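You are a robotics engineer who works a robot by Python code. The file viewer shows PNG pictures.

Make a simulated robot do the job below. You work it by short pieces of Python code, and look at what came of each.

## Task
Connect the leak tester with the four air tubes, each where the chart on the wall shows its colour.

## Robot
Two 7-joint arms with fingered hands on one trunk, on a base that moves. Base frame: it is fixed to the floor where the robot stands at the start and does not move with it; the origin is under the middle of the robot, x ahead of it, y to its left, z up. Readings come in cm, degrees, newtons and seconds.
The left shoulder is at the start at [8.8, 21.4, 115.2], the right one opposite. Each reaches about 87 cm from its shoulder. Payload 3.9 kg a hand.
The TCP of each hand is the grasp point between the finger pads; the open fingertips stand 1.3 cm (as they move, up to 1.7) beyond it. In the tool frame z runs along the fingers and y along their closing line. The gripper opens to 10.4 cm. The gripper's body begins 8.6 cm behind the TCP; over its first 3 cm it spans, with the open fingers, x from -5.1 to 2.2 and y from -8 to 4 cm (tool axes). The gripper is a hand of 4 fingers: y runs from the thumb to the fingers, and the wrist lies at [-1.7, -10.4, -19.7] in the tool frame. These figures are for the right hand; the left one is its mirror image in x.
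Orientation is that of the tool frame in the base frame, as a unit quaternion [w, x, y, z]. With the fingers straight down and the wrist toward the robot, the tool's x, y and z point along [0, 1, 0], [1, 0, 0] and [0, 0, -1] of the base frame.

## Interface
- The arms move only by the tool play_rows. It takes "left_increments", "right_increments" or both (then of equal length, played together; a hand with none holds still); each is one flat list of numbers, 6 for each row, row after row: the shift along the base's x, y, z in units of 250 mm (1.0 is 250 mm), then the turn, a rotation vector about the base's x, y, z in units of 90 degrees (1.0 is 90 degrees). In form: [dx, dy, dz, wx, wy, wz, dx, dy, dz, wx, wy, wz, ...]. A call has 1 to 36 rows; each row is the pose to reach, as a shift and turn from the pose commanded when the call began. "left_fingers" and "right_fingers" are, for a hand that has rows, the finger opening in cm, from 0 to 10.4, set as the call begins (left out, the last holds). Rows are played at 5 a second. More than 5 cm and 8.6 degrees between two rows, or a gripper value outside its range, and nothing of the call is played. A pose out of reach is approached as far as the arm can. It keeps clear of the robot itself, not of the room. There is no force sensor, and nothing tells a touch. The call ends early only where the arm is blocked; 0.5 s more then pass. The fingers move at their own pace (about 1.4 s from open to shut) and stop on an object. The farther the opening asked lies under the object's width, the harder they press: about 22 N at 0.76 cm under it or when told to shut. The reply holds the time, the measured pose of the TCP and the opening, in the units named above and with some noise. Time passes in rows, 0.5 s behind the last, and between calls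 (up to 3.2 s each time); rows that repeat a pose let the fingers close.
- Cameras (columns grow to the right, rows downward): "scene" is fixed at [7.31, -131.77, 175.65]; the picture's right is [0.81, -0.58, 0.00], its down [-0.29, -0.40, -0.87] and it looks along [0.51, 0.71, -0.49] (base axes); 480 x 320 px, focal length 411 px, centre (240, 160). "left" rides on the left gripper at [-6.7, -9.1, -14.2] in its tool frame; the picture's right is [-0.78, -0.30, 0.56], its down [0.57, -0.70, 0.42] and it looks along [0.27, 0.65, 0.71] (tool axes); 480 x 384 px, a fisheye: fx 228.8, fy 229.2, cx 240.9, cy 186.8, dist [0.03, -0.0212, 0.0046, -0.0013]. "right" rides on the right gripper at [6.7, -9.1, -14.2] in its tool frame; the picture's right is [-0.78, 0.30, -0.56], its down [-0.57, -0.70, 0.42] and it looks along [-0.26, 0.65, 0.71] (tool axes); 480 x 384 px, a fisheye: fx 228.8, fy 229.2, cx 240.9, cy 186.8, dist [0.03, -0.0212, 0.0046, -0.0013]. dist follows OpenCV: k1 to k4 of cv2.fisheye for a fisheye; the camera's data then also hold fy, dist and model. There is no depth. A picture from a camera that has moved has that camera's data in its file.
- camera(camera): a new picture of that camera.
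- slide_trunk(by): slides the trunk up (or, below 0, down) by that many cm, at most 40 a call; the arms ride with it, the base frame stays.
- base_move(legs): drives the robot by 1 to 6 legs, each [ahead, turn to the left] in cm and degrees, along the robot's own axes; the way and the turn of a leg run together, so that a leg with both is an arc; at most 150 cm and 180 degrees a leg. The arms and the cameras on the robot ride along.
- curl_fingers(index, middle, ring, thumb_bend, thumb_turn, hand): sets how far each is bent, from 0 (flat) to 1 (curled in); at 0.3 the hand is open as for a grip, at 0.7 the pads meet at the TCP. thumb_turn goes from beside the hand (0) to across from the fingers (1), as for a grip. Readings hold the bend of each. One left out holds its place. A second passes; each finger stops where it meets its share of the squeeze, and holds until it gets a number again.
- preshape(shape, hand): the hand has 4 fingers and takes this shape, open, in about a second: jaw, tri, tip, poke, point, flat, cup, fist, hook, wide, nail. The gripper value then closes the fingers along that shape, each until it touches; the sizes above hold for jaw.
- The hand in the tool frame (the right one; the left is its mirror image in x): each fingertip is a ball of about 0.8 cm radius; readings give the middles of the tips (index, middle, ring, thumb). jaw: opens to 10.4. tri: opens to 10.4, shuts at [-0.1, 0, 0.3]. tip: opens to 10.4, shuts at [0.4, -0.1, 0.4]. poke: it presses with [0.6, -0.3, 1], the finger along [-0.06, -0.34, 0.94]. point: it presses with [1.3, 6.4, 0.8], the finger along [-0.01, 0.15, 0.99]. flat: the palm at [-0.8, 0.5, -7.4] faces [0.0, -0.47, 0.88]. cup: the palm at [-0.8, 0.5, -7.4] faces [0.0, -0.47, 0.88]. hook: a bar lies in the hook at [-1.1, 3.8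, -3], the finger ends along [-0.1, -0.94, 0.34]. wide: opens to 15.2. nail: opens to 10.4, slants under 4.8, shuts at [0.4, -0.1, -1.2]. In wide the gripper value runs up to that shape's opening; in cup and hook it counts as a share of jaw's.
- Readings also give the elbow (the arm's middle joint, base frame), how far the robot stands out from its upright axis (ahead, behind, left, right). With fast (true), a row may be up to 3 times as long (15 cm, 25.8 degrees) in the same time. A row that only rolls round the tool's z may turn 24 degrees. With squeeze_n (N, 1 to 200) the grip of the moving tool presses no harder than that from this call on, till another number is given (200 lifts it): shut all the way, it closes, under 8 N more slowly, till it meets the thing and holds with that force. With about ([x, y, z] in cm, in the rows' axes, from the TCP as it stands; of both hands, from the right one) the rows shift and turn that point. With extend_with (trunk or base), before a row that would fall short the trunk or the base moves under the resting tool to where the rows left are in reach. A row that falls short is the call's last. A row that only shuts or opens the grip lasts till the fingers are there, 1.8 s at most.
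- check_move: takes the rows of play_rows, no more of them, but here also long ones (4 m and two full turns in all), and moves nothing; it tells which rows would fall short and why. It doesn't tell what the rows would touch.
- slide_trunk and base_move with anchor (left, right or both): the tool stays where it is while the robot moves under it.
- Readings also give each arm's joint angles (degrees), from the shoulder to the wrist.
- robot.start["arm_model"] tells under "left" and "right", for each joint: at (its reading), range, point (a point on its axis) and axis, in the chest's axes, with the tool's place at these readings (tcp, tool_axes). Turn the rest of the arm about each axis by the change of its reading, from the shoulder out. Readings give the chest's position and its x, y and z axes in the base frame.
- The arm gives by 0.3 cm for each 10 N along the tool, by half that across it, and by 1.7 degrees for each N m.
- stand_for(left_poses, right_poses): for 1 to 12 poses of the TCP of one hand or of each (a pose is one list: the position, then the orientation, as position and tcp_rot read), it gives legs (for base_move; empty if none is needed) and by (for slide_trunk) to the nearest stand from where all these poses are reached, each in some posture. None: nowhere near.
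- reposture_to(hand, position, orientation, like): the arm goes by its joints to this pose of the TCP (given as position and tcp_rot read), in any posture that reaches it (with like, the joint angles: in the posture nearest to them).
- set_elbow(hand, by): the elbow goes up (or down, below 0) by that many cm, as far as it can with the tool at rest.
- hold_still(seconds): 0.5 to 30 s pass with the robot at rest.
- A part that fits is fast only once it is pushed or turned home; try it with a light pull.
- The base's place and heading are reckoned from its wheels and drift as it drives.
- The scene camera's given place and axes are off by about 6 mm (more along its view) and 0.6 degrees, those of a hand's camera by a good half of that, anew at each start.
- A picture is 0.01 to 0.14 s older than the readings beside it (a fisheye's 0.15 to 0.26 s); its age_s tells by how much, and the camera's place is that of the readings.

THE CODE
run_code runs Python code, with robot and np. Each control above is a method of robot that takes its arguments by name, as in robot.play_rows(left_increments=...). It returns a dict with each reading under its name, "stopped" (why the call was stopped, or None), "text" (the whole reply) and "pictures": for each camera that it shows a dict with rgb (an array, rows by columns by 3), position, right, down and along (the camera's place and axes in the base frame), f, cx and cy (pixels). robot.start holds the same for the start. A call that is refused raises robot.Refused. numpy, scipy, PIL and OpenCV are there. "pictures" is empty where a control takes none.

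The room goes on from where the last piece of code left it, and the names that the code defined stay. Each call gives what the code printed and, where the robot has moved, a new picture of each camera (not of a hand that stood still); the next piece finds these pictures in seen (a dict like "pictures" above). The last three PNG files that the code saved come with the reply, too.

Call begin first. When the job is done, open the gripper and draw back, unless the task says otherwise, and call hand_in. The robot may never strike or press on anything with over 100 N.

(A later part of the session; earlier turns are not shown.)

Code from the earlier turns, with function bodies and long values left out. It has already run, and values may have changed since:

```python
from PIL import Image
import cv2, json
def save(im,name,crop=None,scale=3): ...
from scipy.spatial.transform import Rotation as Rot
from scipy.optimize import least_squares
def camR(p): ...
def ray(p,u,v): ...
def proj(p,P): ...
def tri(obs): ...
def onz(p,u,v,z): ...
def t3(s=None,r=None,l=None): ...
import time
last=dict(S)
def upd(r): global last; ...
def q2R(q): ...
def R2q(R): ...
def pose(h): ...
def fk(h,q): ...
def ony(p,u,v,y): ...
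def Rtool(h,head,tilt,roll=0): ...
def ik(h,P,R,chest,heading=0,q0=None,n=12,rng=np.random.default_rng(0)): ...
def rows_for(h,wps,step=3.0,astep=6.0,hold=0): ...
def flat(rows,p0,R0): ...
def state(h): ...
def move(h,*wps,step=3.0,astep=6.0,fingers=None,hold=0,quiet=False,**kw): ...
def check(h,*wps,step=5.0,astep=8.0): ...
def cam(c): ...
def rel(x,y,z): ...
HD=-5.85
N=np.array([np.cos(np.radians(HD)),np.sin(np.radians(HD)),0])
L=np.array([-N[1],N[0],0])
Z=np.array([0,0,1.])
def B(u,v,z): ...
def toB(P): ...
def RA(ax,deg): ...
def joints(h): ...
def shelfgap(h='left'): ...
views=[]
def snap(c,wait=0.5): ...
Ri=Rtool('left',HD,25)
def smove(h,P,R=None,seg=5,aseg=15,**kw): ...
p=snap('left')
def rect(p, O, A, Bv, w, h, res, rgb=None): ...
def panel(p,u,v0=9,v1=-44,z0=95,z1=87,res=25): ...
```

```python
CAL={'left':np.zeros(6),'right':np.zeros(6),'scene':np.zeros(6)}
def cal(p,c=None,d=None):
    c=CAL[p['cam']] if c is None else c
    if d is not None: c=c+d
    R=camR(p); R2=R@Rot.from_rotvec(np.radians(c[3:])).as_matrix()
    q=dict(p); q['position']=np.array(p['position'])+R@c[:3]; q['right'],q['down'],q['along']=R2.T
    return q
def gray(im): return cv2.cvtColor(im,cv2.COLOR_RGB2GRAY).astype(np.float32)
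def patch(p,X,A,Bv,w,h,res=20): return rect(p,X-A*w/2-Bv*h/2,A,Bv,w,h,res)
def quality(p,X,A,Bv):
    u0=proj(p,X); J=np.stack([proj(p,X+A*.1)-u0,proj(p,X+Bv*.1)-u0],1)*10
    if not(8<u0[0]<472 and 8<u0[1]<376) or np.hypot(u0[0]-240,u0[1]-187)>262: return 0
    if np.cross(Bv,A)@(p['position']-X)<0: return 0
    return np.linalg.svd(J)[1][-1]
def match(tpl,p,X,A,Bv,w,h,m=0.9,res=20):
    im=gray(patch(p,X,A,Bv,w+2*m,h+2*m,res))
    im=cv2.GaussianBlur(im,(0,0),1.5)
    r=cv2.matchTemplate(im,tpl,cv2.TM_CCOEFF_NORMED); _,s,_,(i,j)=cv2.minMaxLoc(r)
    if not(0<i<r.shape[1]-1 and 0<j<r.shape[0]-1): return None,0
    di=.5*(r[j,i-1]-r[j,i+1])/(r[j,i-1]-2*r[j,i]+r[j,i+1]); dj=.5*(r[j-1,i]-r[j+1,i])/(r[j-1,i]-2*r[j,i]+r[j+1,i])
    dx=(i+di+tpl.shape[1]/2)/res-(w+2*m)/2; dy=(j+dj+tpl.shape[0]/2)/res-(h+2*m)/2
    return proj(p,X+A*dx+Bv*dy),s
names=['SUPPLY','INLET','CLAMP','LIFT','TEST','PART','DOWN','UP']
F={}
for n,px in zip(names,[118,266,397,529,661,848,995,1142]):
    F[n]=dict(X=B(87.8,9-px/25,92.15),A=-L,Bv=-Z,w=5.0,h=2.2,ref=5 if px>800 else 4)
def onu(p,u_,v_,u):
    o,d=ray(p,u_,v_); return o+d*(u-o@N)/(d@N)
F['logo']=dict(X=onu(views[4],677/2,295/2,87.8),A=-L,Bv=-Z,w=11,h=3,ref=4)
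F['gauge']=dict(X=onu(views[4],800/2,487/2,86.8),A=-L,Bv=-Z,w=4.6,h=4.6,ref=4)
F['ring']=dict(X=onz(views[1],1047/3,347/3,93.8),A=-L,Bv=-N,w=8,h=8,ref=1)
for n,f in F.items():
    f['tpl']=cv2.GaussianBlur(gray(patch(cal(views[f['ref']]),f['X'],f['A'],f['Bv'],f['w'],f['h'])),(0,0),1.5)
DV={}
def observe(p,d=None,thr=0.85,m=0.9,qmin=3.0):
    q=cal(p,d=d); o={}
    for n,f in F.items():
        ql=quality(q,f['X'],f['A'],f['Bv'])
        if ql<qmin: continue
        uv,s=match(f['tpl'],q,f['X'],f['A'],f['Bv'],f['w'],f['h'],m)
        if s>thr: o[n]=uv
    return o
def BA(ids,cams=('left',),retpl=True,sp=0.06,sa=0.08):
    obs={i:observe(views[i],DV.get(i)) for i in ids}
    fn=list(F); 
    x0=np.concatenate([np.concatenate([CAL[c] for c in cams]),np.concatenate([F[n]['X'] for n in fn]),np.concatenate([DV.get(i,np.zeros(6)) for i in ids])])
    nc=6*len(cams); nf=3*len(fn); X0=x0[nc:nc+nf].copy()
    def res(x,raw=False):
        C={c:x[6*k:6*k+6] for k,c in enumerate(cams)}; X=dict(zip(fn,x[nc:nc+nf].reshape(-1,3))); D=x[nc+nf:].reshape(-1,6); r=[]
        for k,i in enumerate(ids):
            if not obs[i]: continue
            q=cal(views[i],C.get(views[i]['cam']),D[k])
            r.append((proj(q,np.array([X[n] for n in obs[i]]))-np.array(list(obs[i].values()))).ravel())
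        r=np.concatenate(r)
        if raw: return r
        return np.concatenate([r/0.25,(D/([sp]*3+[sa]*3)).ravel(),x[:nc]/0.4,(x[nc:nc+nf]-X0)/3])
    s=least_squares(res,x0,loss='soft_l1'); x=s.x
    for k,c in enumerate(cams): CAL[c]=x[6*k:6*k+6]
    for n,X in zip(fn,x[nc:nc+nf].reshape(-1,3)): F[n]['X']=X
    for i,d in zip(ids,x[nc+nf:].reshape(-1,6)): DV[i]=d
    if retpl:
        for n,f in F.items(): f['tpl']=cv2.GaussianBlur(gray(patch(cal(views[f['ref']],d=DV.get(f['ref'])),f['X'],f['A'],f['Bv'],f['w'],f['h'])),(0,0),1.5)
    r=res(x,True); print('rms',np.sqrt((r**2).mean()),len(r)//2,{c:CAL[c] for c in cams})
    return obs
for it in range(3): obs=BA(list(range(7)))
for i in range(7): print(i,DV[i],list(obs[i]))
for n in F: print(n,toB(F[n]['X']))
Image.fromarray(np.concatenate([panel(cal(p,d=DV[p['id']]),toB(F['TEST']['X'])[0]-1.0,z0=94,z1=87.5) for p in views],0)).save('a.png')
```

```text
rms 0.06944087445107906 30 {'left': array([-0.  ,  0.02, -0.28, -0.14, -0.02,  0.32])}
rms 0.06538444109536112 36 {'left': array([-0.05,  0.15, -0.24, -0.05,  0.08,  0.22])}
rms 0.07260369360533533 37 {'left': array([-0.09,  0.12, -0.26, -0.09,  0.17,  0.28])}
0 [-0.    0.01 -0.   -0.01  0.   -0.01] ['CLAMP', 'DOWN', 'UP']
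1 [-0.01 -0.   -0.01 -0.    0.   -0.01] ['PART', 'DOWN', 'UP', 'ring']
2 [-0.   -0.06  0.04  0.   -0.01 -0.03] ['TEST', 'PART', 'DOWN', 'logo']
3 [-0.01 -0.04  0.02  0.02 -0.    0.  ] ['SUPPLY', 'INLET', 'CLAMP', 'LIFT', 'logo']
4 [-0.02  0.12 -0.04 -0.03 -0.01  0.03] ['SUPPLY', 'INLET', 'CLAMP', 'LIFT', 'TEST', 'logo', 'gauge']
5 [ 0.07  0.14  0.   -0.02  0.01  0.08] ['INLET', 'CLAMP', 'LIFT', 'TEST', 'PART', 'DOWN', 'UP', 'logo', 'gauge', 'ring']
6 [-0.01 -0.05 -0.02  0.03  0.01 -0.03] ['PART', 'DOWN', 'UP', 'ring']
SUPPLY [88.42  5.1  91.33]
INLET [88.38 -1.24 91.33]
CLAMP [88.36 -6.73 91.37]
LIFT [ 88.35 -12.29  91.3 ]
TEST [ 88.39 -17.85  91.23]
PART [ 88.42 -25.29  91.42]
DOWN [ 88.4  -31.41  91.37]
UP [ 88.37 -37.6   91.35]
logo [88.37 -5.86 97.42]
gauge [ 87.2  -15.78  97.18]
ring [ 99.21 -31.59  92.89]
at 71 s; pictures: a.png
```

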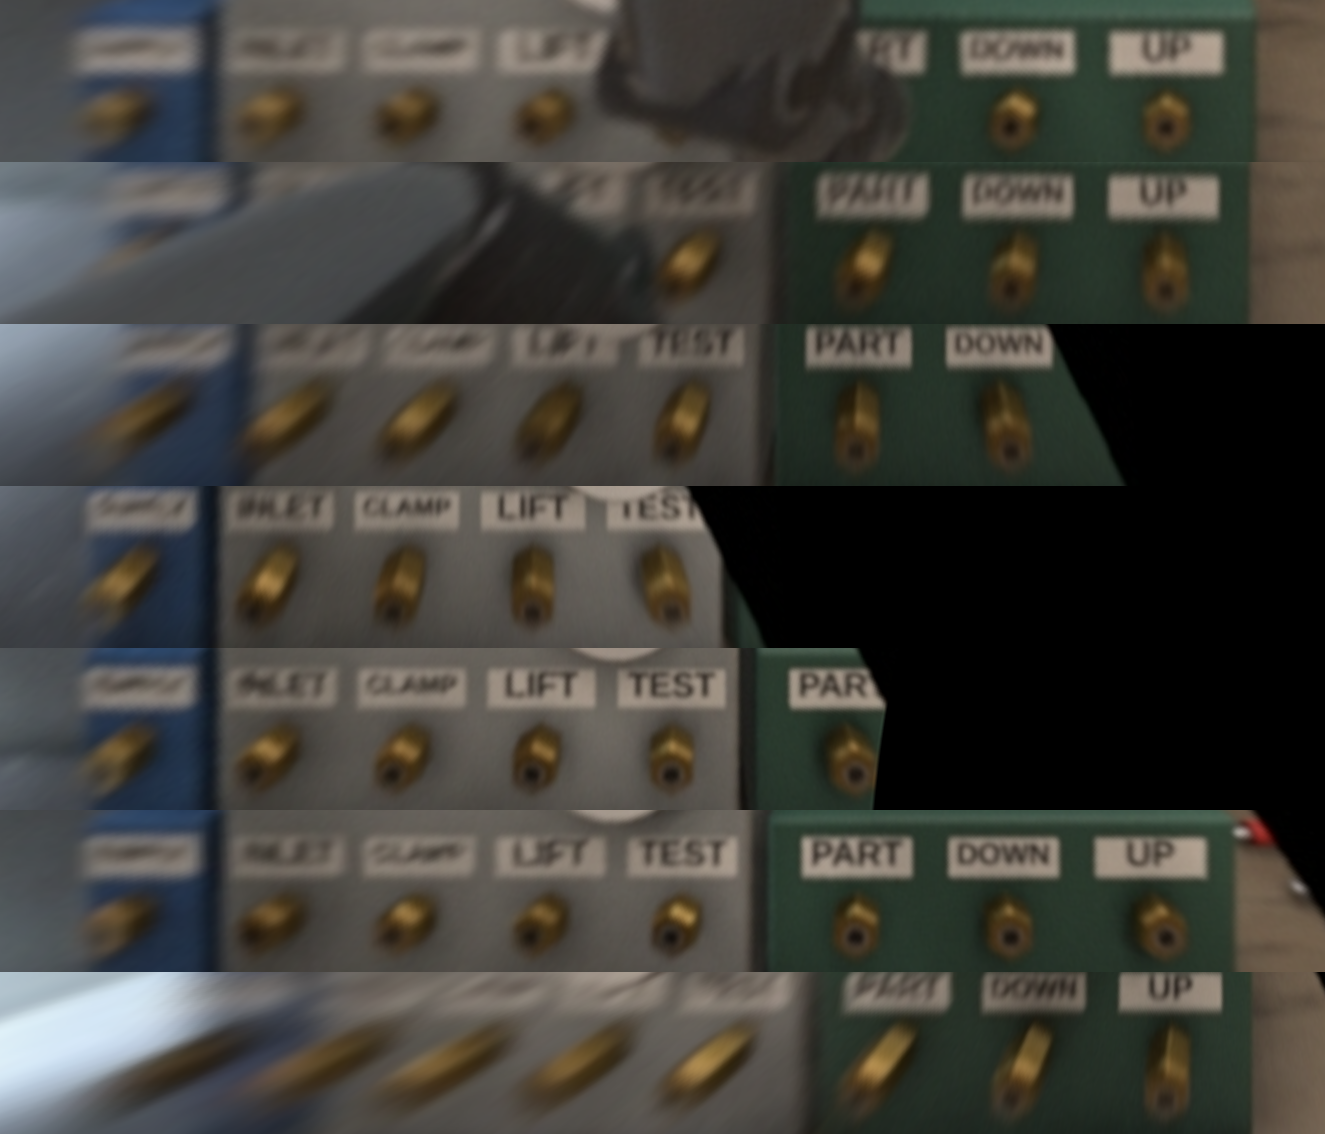

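```python
for it in range(2): obs=BA(list(range(7)),sp=0.1)
guess={n:B(87.3,toB(F[n]['X'])[1],88.8) for n in names}
PORT={}
tiles=[]
for n in names:
    ob=[]; row=[]
    for i in range(7):
        q=cal(views[i],d=DV[i]); X=guess[n]
        im=patch(q,X,-L,-Z,3,3,50); ql=quality(q,X,-L,-Z)
        g=cv2.GaussianBlur(im[...,0].astype(np.float32),(0,0),8)
        sub=g[50:100,50:100]; j,k=np.unravel_index(sub.argmin(),sub.shape)
        ok=ql>4 and n in obs[i] and 1<j<48 and 1<k<48
        if ok:
            uv=proj(q,X-L*(k+50.5-75)/50-Z*(j+50.5-75)/50); ob.append((q,*uv))
            im=im.copy(); cv2.circle(im,(int(k+50),int(j+50)),2,(0,255,0),-1)
        row.append(im)
    tiles.append(np.concatenate(row,0))
    if len(ob)>1:
        X,e=tri(ob); PORT[n]=X; print(n,len(ob),toB(X),toB(X-F[n]['X']),e)
Image.fromarray(np.concatenate(tiles,1)).save('a.png')
```

```text
rms 0.06429144470626691 37 {'left': array([-0.1 ,  0.13, -0.25, -0.08,  0.17,  0.23])}
rms 0.06480824272826377 37 {'left': array([-0.1 ,  0.13, -0.25, -0.08,  0.17,  0.23])}
CLAMP 3 [87.35 -6.71 88.94] [-1.01  0.01 -2.43] [-0.1   0.03  0.06 -0.08  0.08  0.05]
LIFT 3 [ 87.35 -12.28  88.95] [-1.02 -0.   -2.31] [-0.12  0.02 -0.03 -0.06  0.21 -0.02]
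TEST 2 [ 87.36 -17.84  88.92] [-1.02  0.01 -2.28] [-0.07  0.    0.07 -0.04]
DOWN 2 [ 87.34 -31.41  88.93] [-1.05 -0.02 -2.45] [-0.01 -0.03 -0.02  0.01]
UP 2 [ 87.36 -37.63  88.91] [-1.02 -0.07 -2.44] [-0.   -0.01 -0.01  0.  ]
at 71 s; pictures: a.png
```

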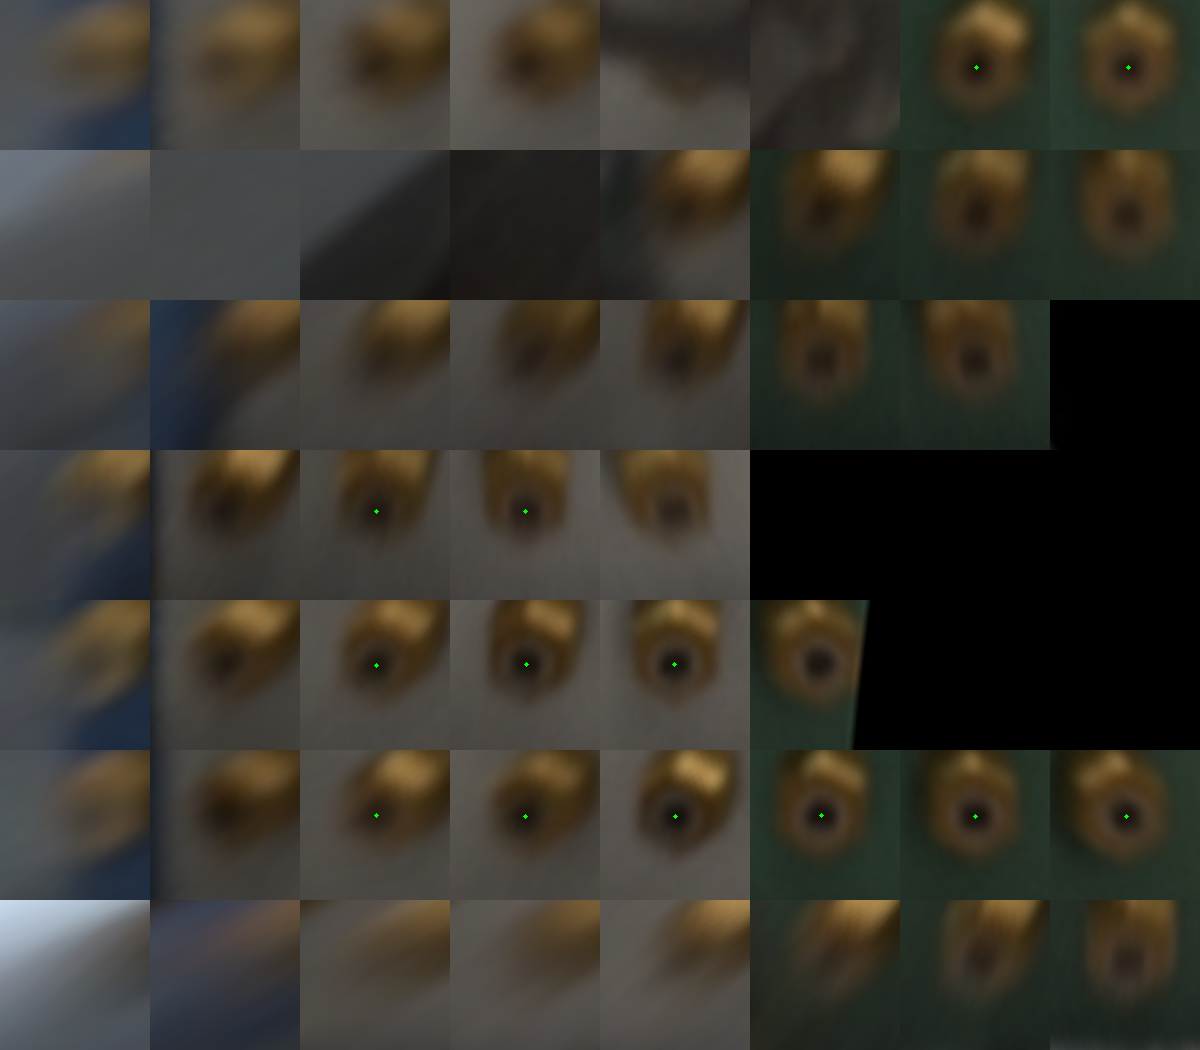

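```python
PV=dict(SUPPLY=5.15,INLET=-1.15,CLAMP=-6.71,LIFT=-12.28,TEST=-17.84,PART=-25.19,DOWN=-31.41,UP=-37.63)
PORT={n:B(87.35,v,88.93) for n,v in PV.items()}
smove('left',B(68,-36,100),Rtool('left',HD-30,15))
pl1=snap('left')
smove('left',B(66,-26,103),Rtool('left',HD-30,15))
pl2=snap('left')
r=upd(robot.base_move(legs=[[0,16]]))
print(last['robot x, y, heading']);print(state('left'),shelfgap());print(state('right'))
pl3=snap('left')
save(pl1,'a.png',scale=3)
```

```text
left p=[ 63.82 -42.6  100.13] w=2.98 q=[ 132.   42. -110.  109.  -84.   82.  -32.] elbow=[ 49. -18. 135.] chestz=112.48 gap 19.7
left p=[ 63.04 -32.46 103.08] w=2.98 q=[ 138.   65. -116.  124.  -89.   83.  -39.] elbow=[ 44.  -7. 136.] chestz=112.62 gap 13.8
[16.48, -39.81, 9.5]
left p=[ 59.29 -20.1  103.11] w=2.98 q=[ 138.   65. -116.  124.  -89.   83.  -39.] elbow=[ 34.  -1. 136.] chestz=112.59 19.32986760019612
right p=[ 68.87 -67.62 109.74] w=1.56 q=[  0.  83.  31. 131.  82. -89.  37.] elbow=[ 35. -88. 111.] chestz=112.59
at 80 s; pictures: scene, right, left, a.png
```

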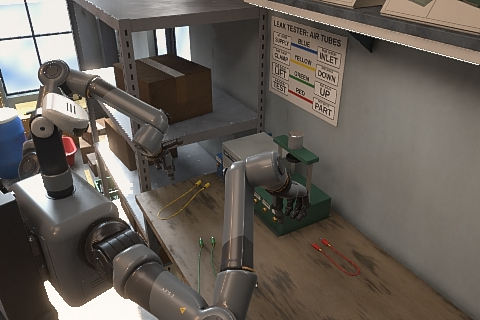

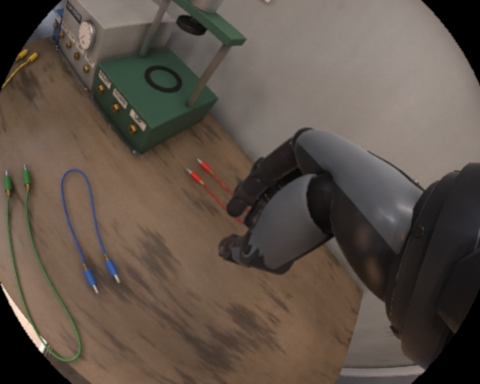

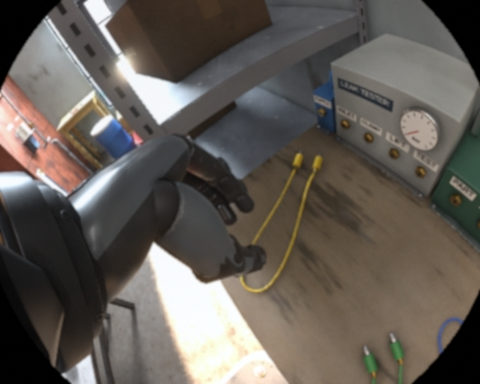

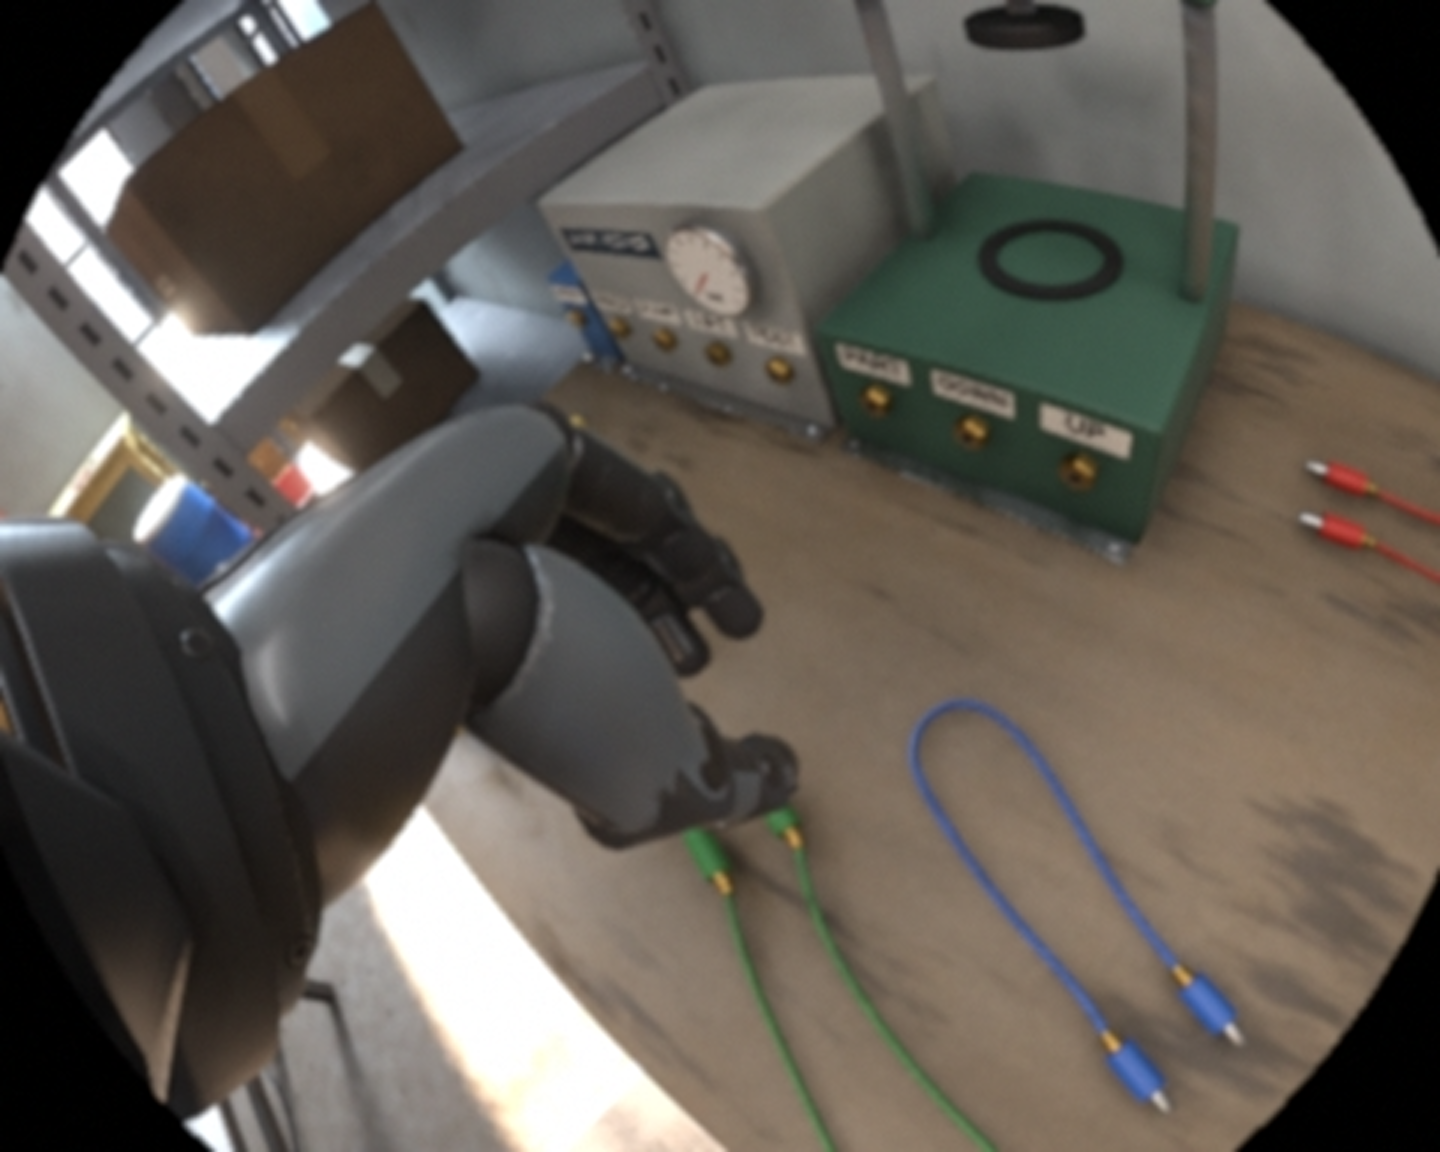

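```python
upd(robot.preshape(shape='tri',hand='right'))
Ra=RA(L,-25)@Rtool('right',HD+90,0)
check('right',(B(76,-44,98),Ra),(B(77,-42,95),Rtool('right',HD+50,20)),(B(78,-38,93),Rtool('right',HD+25,40)),(B(79,-32,92),Rtool('right',HD,15)))
smove('right',B(76,-44,98),Ra,fingers=3,seg=10,aseg=30)
p=snap('right'); save(p,'a.png',scale=2); print(p['id'])
smove('right',B(77,-42,95),Rtool('right',HD+50,20),seg=10,aseg=30)
p=snap('right'); save(p,'b.png',scale=2)
```

```text
right hand would fall short: row 18, 19, 20 (row 18: the arm would meet the robot's body; short by 1.4 cm and 8.0 degrees; another posture of the arm reaches the last pose; with extend_with the robot looks for a place from which the rows are in reach)
right fingertips at the last pose, as now bent (base frame): [[75.9, -45.8, 92.0], [73.7, -45.7, 91.4], [71.1, -38.8, 96.4], [75.9, -33.9, 91.9]]
right p=[ 71.07 -51.51  97.95] w=3.17 q=[-54. 132.  41. 142.  23. -68. 122.] elbow=[ 42. -80. 127.] chestz=112.66 gap 52.4
10
right p=[ 72.2  -49.58  95.13] w=3.17 q=[-56. 143.  52. 132.  61. -69. 151.] elbow=[ 45. -76. 128.] chestz=112.69 gap 48.1
at 89 s; pictures: scene, right, a.png, b.png
```

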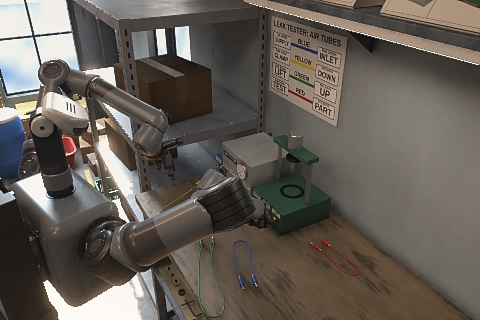

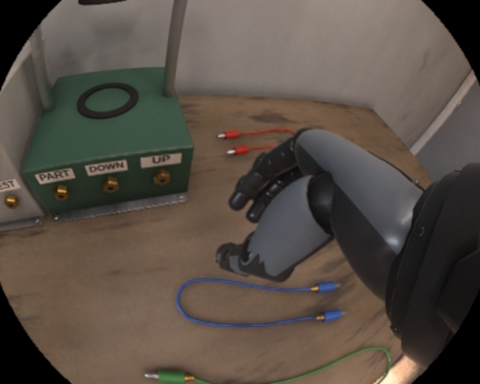

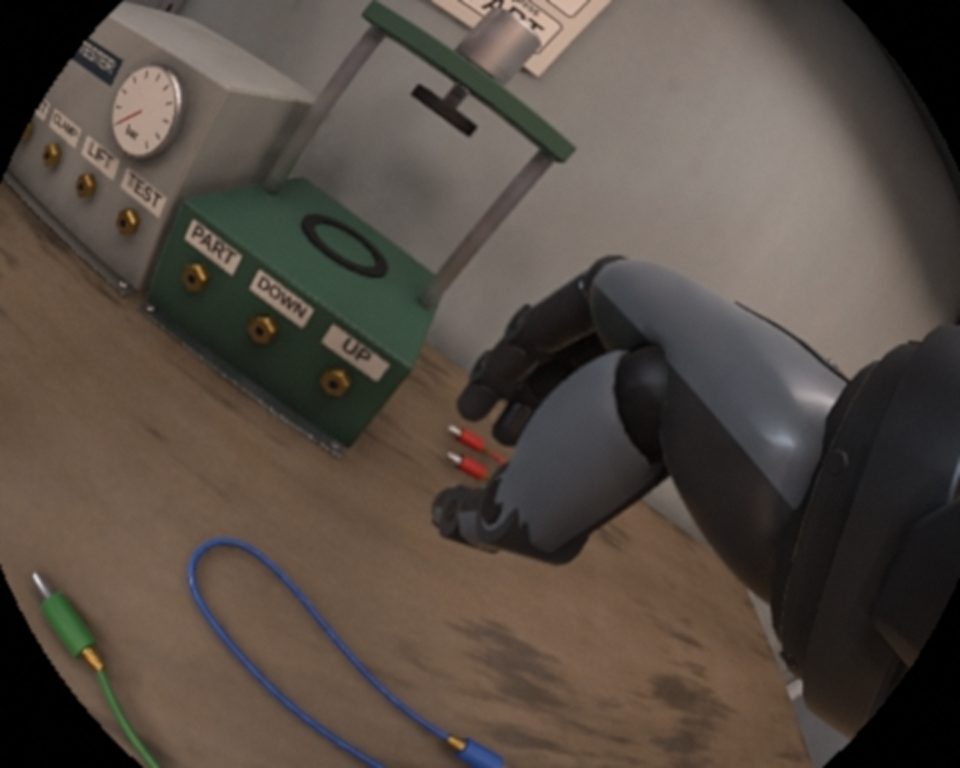

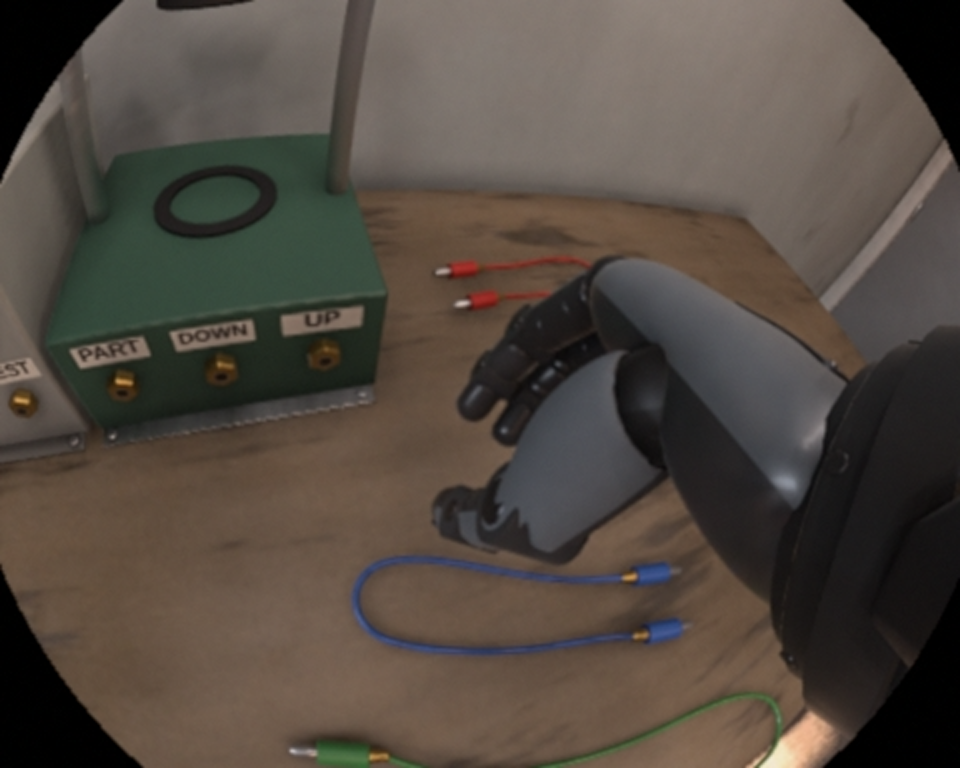

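```python
smove('right',B(72,-55,108),Rtool('right',HD+65,10),seg=15,aseg=40)
smove('right',B(70,-66,112),Rtool('right',HD+70,5),seg=15,aseg=40)
def chest(): return np.array(last['chest position']),last['robot x, y, heading'][2]
def showik(h,P,R,n=14):
    o=ik(h,P,R,*chest(),n=n)
    for a in o: print('  ',a[0].round(0),round(a[1]),a[2].round(0),a[3].round(0))
    return o
o=showik('right',B(72,-66,112),Rtool('right',HD+45,10))
o=showik('right',B(94,-53,85.5),Rtool('right',HD+91,12))
o=showik('right',B(84,-25,89),Rtool('right',HD,12))
```

```text
right p=[ 65.85 -61.97 108.01] w=3.17 q=[-37. 104.  58. 142.  79. -86.  98.] elbow=[ 32. -88. 121.] chestz=112.69 gap 61.7
right p=[ 63.16 -72.82 111.99] w=3.17 q=[-37.  86.  68. 138.  81. -95.  70.] elbow=[ 27. -90. 115.] chestz=112.48 gap 68.2
   [ -32.   93.   60.  137.   76. -103.   98.] 7 [ 30. -89. 117.] [ 54. -68. 131.]
   [  82.  -17.   56.  122.  -75. -103.  -12.] 6 [ 52. -43. 108.] [ 54. -68. 131.]
   [ 74. 132. -53. 143.  89. -83.  99.] 1 [ 24. -86. 126.] [ 54. -68. 131.]
   [ 32.  64. -34.  96.  49. -57.  53.] 48 [ 45. -82. 103.] [ 77. -67. 104.]
   [ 41.  73. -50.  97.  55. -49.  61.] 47 [ 46. -83. 108.] [ 77. -67. 104.]
   [ 25.  46. -15.  94.  38. -69.  40.] 46 [ 45. -77.  96.] [ 77. -67. 104.]
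   [ 25.  35.  -6.  93.  30. -75.  32.] 40 [ 45. -73.  93.] [ 77. -67. 104.]
   [  64.   78.  -76.   77.  -94.   37. -143.] 29 [ 48. -82. 114.] [ 77. -67. 104.]
   [  45.   72.  -46.   77. -107.   47. -146.] 26 [ 47. -82. 109.] [ 77. -67. 104.]
   [ 100.   11. -109.   35.  -85.  101.  -33.] 14 [ 56. -48. 117.] [ 76. -22. 108.]
   [  67.  -23.    9.   37.  -46. -115.  129.] 0 [ 48. -41. 102.] [ 76. -22. 108.]
at 92 s; pictures: scene, right
```

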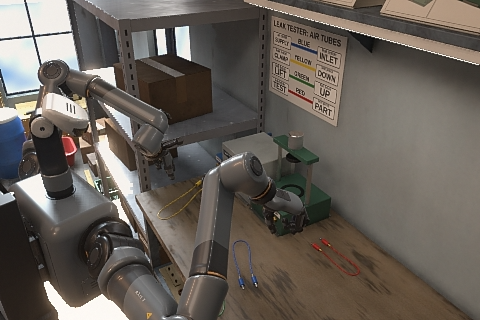

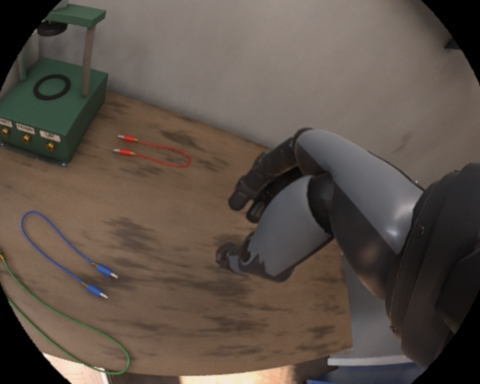

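```python
try:
    r=upd(robot.reposture_to(hand='right',position=[float(x) for x in B(76,-70,110)],orientation=R2q(Rtool('right',HD+60,5)),like=[90,80,-75,105,-90,70,-120]))
    print(state('right'))
except robot.Refused as e: print('refused',e)
```

```text
right p=[ 68.51 -77.24 110.01] w=3.17 q=[  86.  127.  -71.  113.  -92.   76. -124.] elbow=[ 27. -87. 124.] chestz=112.51
at 99 s; pictures: scene, right
```

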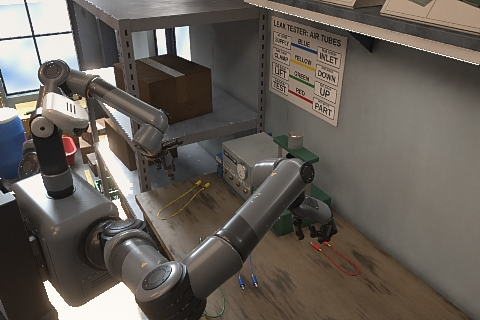

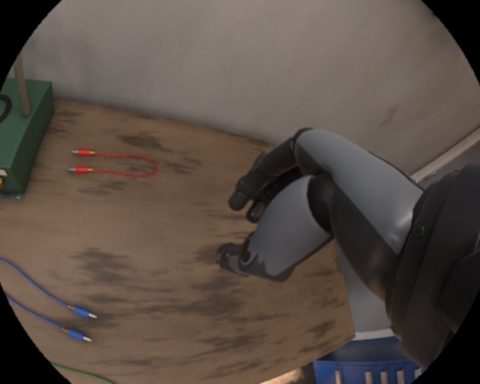

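```python
smove('right',B(76,-45,97),Rtool('right',HD+30,15),seg=12,aseg=30)
p=snap('right'); print(p['id'])
smove('right',B(79,-40,92),Rtool('right',HD+25,45),seg=12,aseg=30)
p=snap('right'); save(p,'a.png',scale=2)
smove('right',B(79,-36,92),Rtool('right',HD,25),seg=12,aseg=30)
p=snap('right'); save(p,'b.png',scale=2)
smove('right',B(80,-27,90),Rtool('right',HD,15),seg=12,aseg=30)
p=snap('right'); save(p,'c.png',scale=2); print(p['id'])
```

```text
right p=[ 71.02 -52.14  96.9 ] w=3.17 q=[  85.   74.  -74.  116. -115.  104.  -43.] elbow=[ 51. -78. 120.] chestz=112.47 gap 45.5
12
right p=[ 74.4  -47.96  91.97] w=3.17 q=[  78.   64.  -79.  122. -143.  100.  -10.] elbow=[ 54. -75. 116.] chestz=112.47 gap 43.4
right p=[ 74.83 -43.84  92.14] w=3.17 q=[  95.   44.  -92.   88. -107.  108.   -6.] elbow=[ 57. -64. 120.] chestz=112.67 gap 32.0
right p=[ 76.76 -35.06  89.99] w=3.17 q=[ 98.  23. -96.  59. -97. 106. -19.] elbow=[ 57. -54. 118.] chestz=112.89 gap 23.3
15
at 111 s; pictures: scene, right, a.png, b.png, c.png
```

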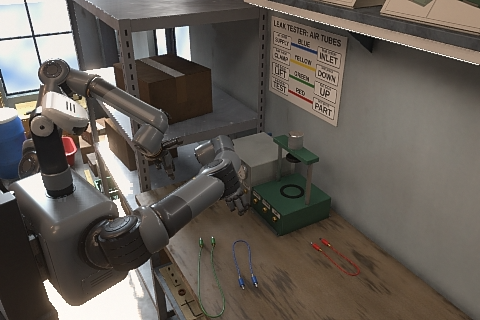

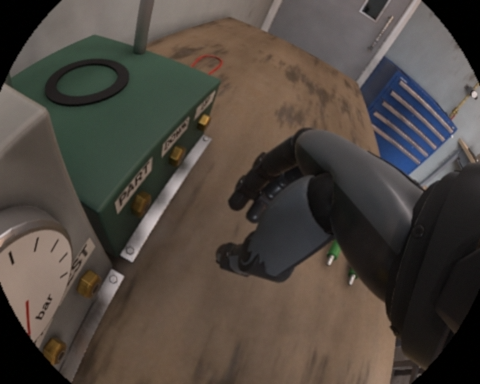

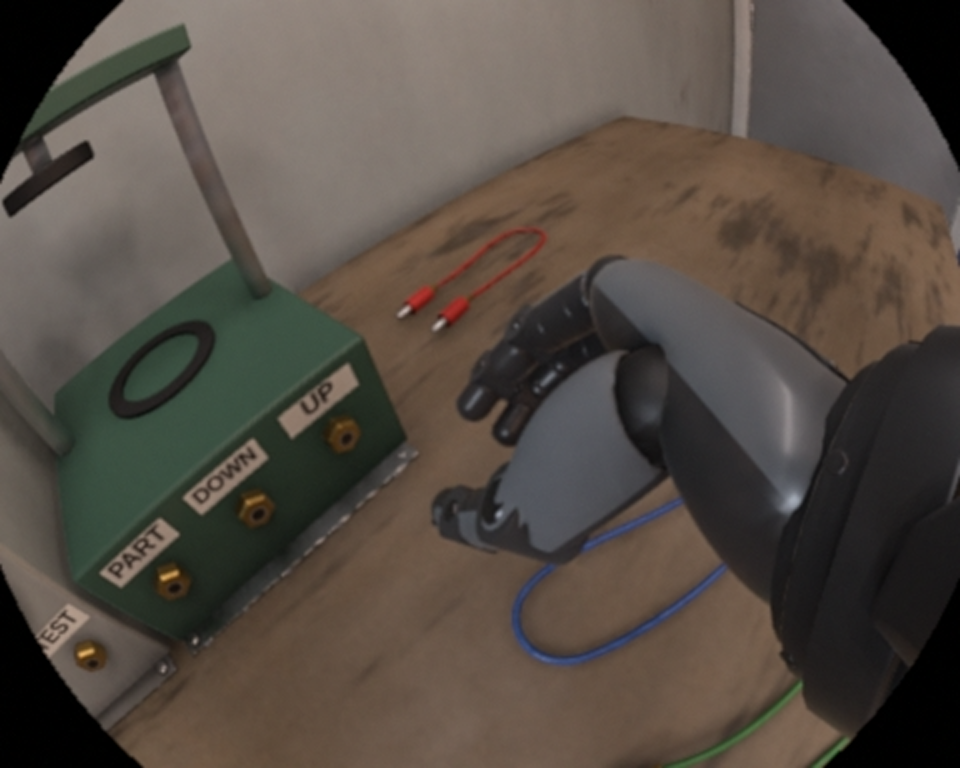

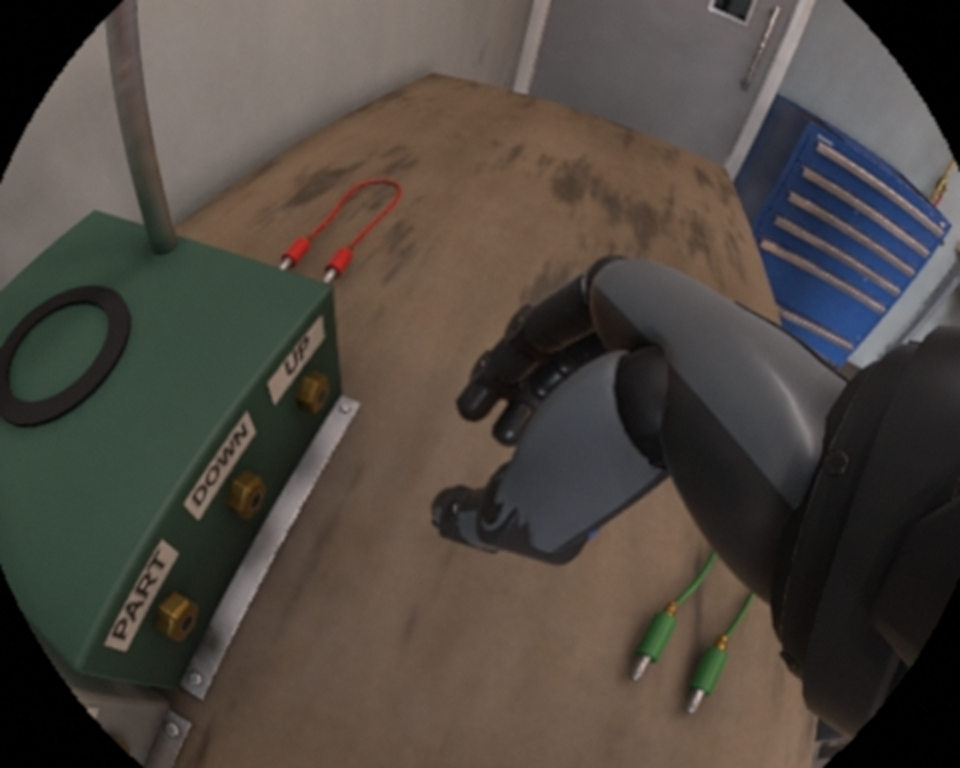

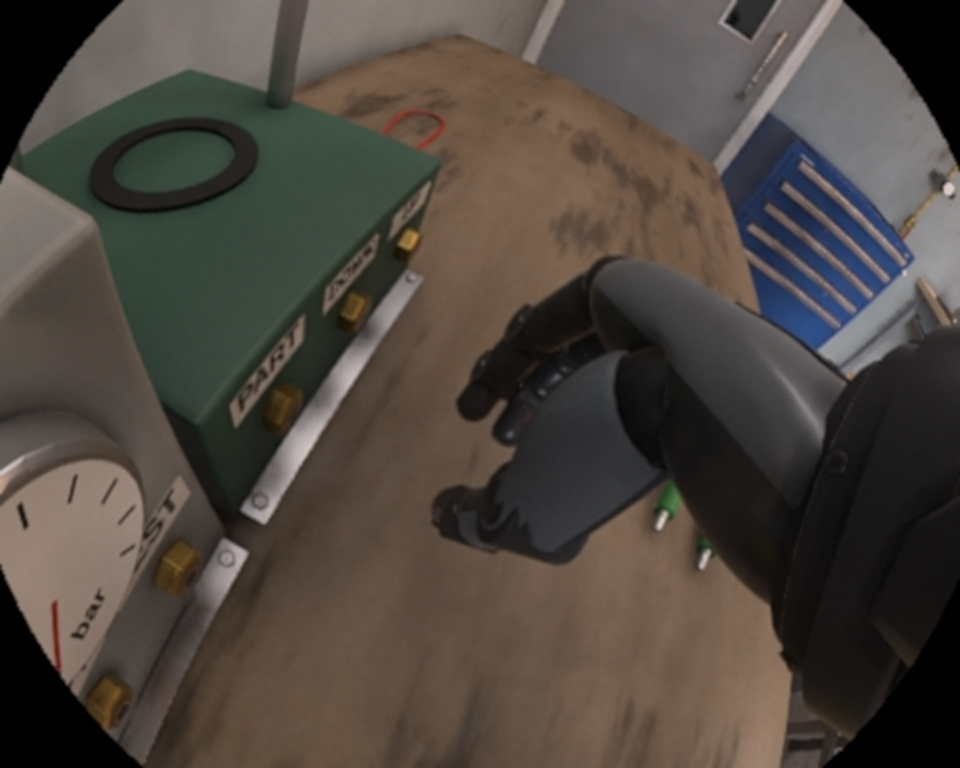

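```python
EP={0:np.zeros(3),1:np.zeros(3)}; EPN=1
for p in views: p['ep']=0 if p['id']<9 else 1
PIV=np.array([80.,-30,0])
def epT(e):
    R=RA(Z,e[2]); return R, PIV-R@PIV+np.array([e[0],e[1],0])
def cal(p,c=None,d=None,e=None):
    c=CAL[p['cam']] if c is None else c
    if d is not None: c=c+d
    R=camR(p); R2=R@Rot.from_rotvec(np.radians(c[3:])).as_matrix(); pos=np.array(p['position'])+R@c[:3]
    if p['cam']!='scene':
        Re,te=epT(EP[p['ep']] if e is None else e); R2=Re@R2; pos=Re@pos+te
    q=dict(p); q['position']=pos; q['right'],q['down'],q['along']=R2.T
    return q
def pose(h):
    Re,te=epT(EP[EPN]); return Re@np.array(last[h+'_position'],float)+te,Re@q2R(last[h+'_tcp_rot'])
def flat(rows,p0,R0):
    Re,te=epT(EP[EPN]); o=[]
    for P,R in rows: o+=list(Re.T@(P-p0)/25)+list(Re.T@Rot.from_matrix(R@R0.T).as_rotvec()/(np.pi/2))
    return [float(x) for x in o]
def snap(c,wait=0.5):
    if wait: upd(robot.hold_still(seconds=wait))
    p=dict(cam(c))
    if c!='scene':
        p['tp'],p['tR']=np.array(last[c+'_position'],float),q2R(last[c+'_tcp_rot']); p['tips']=np.array(last[c+'_fingertips']); p['w']=last[c+'_gripper_width']
    p['cam']=c; p['id']=len(views); p['ep']=EPN; views.append(p); return p
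def BA(ids,cams=('left','right'),eps=(1,),retpl=True,sp=0.1,sa=0.08,m=0.9,fixF=False):
    obs={i:observe(views[i],DV.get(i),m=m) for i in ids}
    fn=list(F); nc=6*len(cams); nf=3*len(fn); ne=3*len(eps)
    x0=np.concatenate([np.ravel([CAL[c] for c in cams]),np.concatenate([F[n]['X'] for n in fn]),np.ravel([EP[e] for e in eps]),np.concatenate([DV.get(i,np.zeros(6)) for i in ids])])
    X0=x0[nc:nc+nf].copy()
    def res(x,raw=False):
        C={c:x[6*k:6*k+6] for k,c in enumerate(cams)}; X=dict(zip(fn,x[nc:nc+nf].reshape(-1,3))); E=dict(zip(eps,x[nc+nf:nc+nf+ne].reshape(-1,3))); D=x[nc+nf+ne:].reshape(-1,6); r=[]
        for k,i in enumerate(ids):
            if not obs[i]: continue
            q=cal(views[i],C.get(views[i]['cam']),D[k],E.get(views[i]['ep']))
            r.append((proj(q,np.array([X[n] for n in obs[i]]))-np.array(list(obs[i].values()))).ravel())
        r=np.concatenate(r)
        if raw: return r
        wX=np.repeat([0.01 if (fixF and n in names) else 3 for n in fn],3)
        return np.concatenate([r/0.15,(D/([sp]*3+[sa]*3)).ravel(),x[:nc]/0.4,(x[nc:nc+nf]-X0)/wX,x[nc+nf:nc+nf+ne]/3])
    s=least_squares(res,x0,loss='soft_l1',max_nfev=25); x=s.x
    for k,c in enumerate(cams): CAL[c]=x[6*k:6*k+6]
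    for n,X in zip(fn,x[nc:nc+nf].reshape(-1,3)): F[n]['X']=X
    for e,v in zip(eps,x[nc+nf:nc+nf+ne].reshape(-1,3)): EP[e]=v
    for i,d in zip(ids,x[nc+nf+ne:].reshape(-1,6)): DV[i]=d
    if retpl:
        for n,f in F.items(): mktpl(f)
    r=res(x,True); print('rms %.3f'%np.sqrt((r**2).mean()),len(r)//2,{c:CAL[c] for c in cams},{e:EP[e] for e in eps})
    return obs
def mktpl(f): f['tpl']=cv2.GaussianBlur(gray(patch(cal(views[f['ref']],d=DV.get(f['ref'])),f['X'],f['A'],f['Bv'],f['w'],f['h'])),(0,0),1.5)
ids=list(range(16))
t0=time.time()
for it in range(3): obs=BA(ids,m=1.3 if it==0 else .9,fixF=True)
for i in ids: print(i,DV[i],list(obs[i]))
print(time.time()-t0)
def top(p,z,u0=100,u1=50,v0=10,v1=-70,res=8): return rect(p,B(u0,v0,z),-L,-N,v0-v1,u0-u1,res)
cv=lambda i: cal(views[i],d=DV.get(i))
Image.fromarray(np.concatenate([np.concatenate([top(cv(i),83.5) for i in r],1) for r in ((2,6),(7,11),(14,15))],0)).save('a.png')
```

```text
rms 0.059 76 {'left': array([-0.13,  0.09, -0.23, -0.11,  0.2 ,  0.23]), 'right': array([ 0.16,  0.35,  0.02, -0.03, -0.06,  0.03])} {1: array([0.04, 0.25, 0.1 ])}
rms 0.058 77 {'left': array([-0.15,  0.09, -0.24, -0.12,  0.23,  0.23]), 'right': array([ 0.15,  0.34, -0.  , -0.05, -0.01,  0.03])} {1: array([0.03, 0.25, 0.09])}
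rms 0.059 77 {'left': array([-0.16,  0.08, -0.25, -0.13,  0.25,  0.24]), 'right': array([ 0.14,  0.34, -0.02, -0.04,  0.01,  0.03])} {1: array([0.03, 0.24, 0.08])}
0 [ 0.01  0.02 -0.05 -0.01  0.01 -0.02] ['CLAMP', 'DOWN', 'UP']
1 [-0.01  0.03 -0.06 -0.02  0.02 -0.02] ['PART', 'DOWN', 'UP', 'ring']
2 [ 0.01 -0.05  0.06 -0.03  0.02 -0.01] ['TEST', 'PART', 'DOWN', 'logo']
3 [ 0.01 -0.04  0.05 -0.01  0.02  0.03] ['SUPPLY', 'INLET', 'CLAMP', 'LIFT', 'logo']
4 [-0.02  0.13 -0.04 -0.05  0.01  0.02] ['SUPPLY', 'INLET', 'CLAMP', 'LIFT', 'TEST', 'logo', 'gauge']
5 [ 0.09  0.19 -0.01  0.03 -0.01  0.08] ['INLET', 'CLAMP', 'LIFT', 'TEST', 'PART', 'DOWN', 'UP', 'logo', 'gauge', 'ring']
6 [ 0.01 -0.01 -0.05  0.01 -0.   -0.06] ['PART', 'DOWN', 'UP', 'ring']
7 [-0.13 -0.03 -0.08  0.03 -0.02  0.01] ['PART', 'DOWN', 'UP', 'ring']
8 [-0.08 -0.1   0.07  0.02 -0.02 -0.  ] ['PART', 'DOWN', 'UP', 'logo', 'ring']
9 [ 0.08 -0.01  0.17  0.01 -0.03 -0.01] ['INLET', 'CLAMP', 'LIFT', 'TEST', 'PART', 'logo', 'gauge']
10 [-0.02 -0.04 -0.07  0.03 -0.03 -0.01] ['CLAMP', 'LIFT', 'TEST', 'PART', 'DOWN', 'UP']
11 [ 0.03  0.1  -0.   -0.04  0.01 -0.  ] ['PART', 'DOWN', 'UP', 'ring']
12 [-0.03  0.07  0.03 -0.01 -0.01 -0.02] ['DOWN', 'UP', 'ring']
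13 [ 0.12 -0.04  0.09 -0.01  0.05  0.01] ['PART', 'DOWN', 'UP', 'ring']
14 [ 0.02 -0.17  0.03  0.03 -0.01  0.01] ['PART', 'DOWN', 'UP', 'ring']
15 [-0.1   0.05 -0.08 -0.01 -0.01  0.  ] ['PART', 'DOWN', 'ring']
8.975249767303467
at 111 s; pictures: a.png
```

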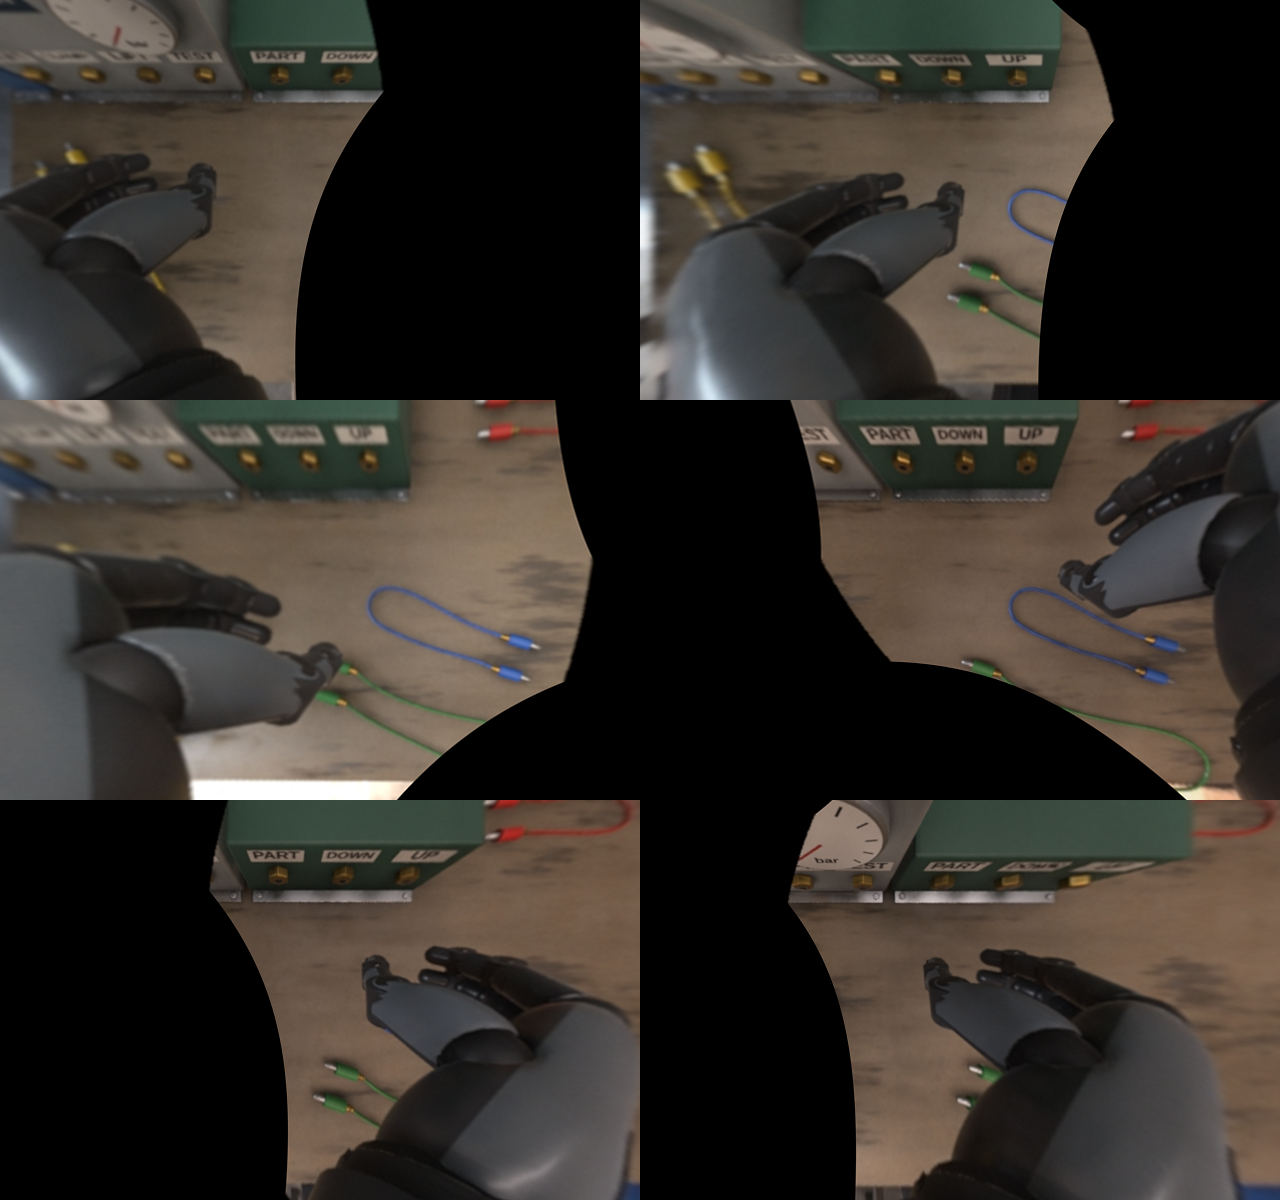

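```python
smove('right',B(77,-45,96),Rtool('right',HD+40,15),seg=12,aseg=30)
smove('right',B(85,-58,94),Rtool('right',HD+70,12),seg=12,aseg=30)
pa=snap('right')
smove('right',B(96,-58,91),Rtool('right',HD+91,12),seg=12,aseg=30)
pb=snap('right'); save(pb,'b.png',scale=3)
Image.fromarray(np.concatenate([top(cal(p),84.4,u0=106,u1=88,v0=-46,v1=-74,res=25) for p in (pa,pb)],1)).save('a.png')
# table height from texture
def tz(i,j,u,v,w=8):
    best=[]
    for z in np.arange(82.6,84.6,.05):
        a=gray(patch(cv(i),B(u,v,z),-L,-N,w,w,10)); b=gray(patch(cv(j),B(u,v,z),-L,-N,w,w,10))
        a=cv2.GaussianBlur(a,(0,0),2)-cv2.GaussianBlur(a,(0,0),12); b=cv2.GaussianBlur(b,(0,0),2)-cv2.GaussianBlur(b,(0,0),12)
        best.append((np.corrcoef(a.ravel(),b.ravel())[0,1],z))
    return np.round(max(best),2)
print(tz(6,11,81,-32),tz(3,9,76,-8),tz(7,10,77,-58),tz(4,9,78,-12,6),tz(5,11,80,-30))
```

```text
right p=[ 71.92 -52.48  96.11] w=3.17 q=[ 105.   78.  -99.  118. -111.   87.  -48.] elbow=[ 49. -78. 126.] chestz=112.82 gap 47.9
right p=[ 78.86 -66.61  94.32] w=3.17 q=[  95.  101. -102.  106. -107.   50. -106.] elbow=[ 40. -86. 124.] chestz=112.82 gap 65.8
right p=[ 89.7  -67.13  90.53] w=3.17 q=[  83.   83. -102.   73.  -69.   32. -160.] elbow=[ 47. -82. 120.] chestz=112.64 gap 66.0
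[ 0.62 83.6 ] [ 0.96 84.  ] [ 0.98 83.55] [ 0.8  83.45] [ 0.91 83.75]
at 119 s; pictures: scene, right, b.png, a.png
```

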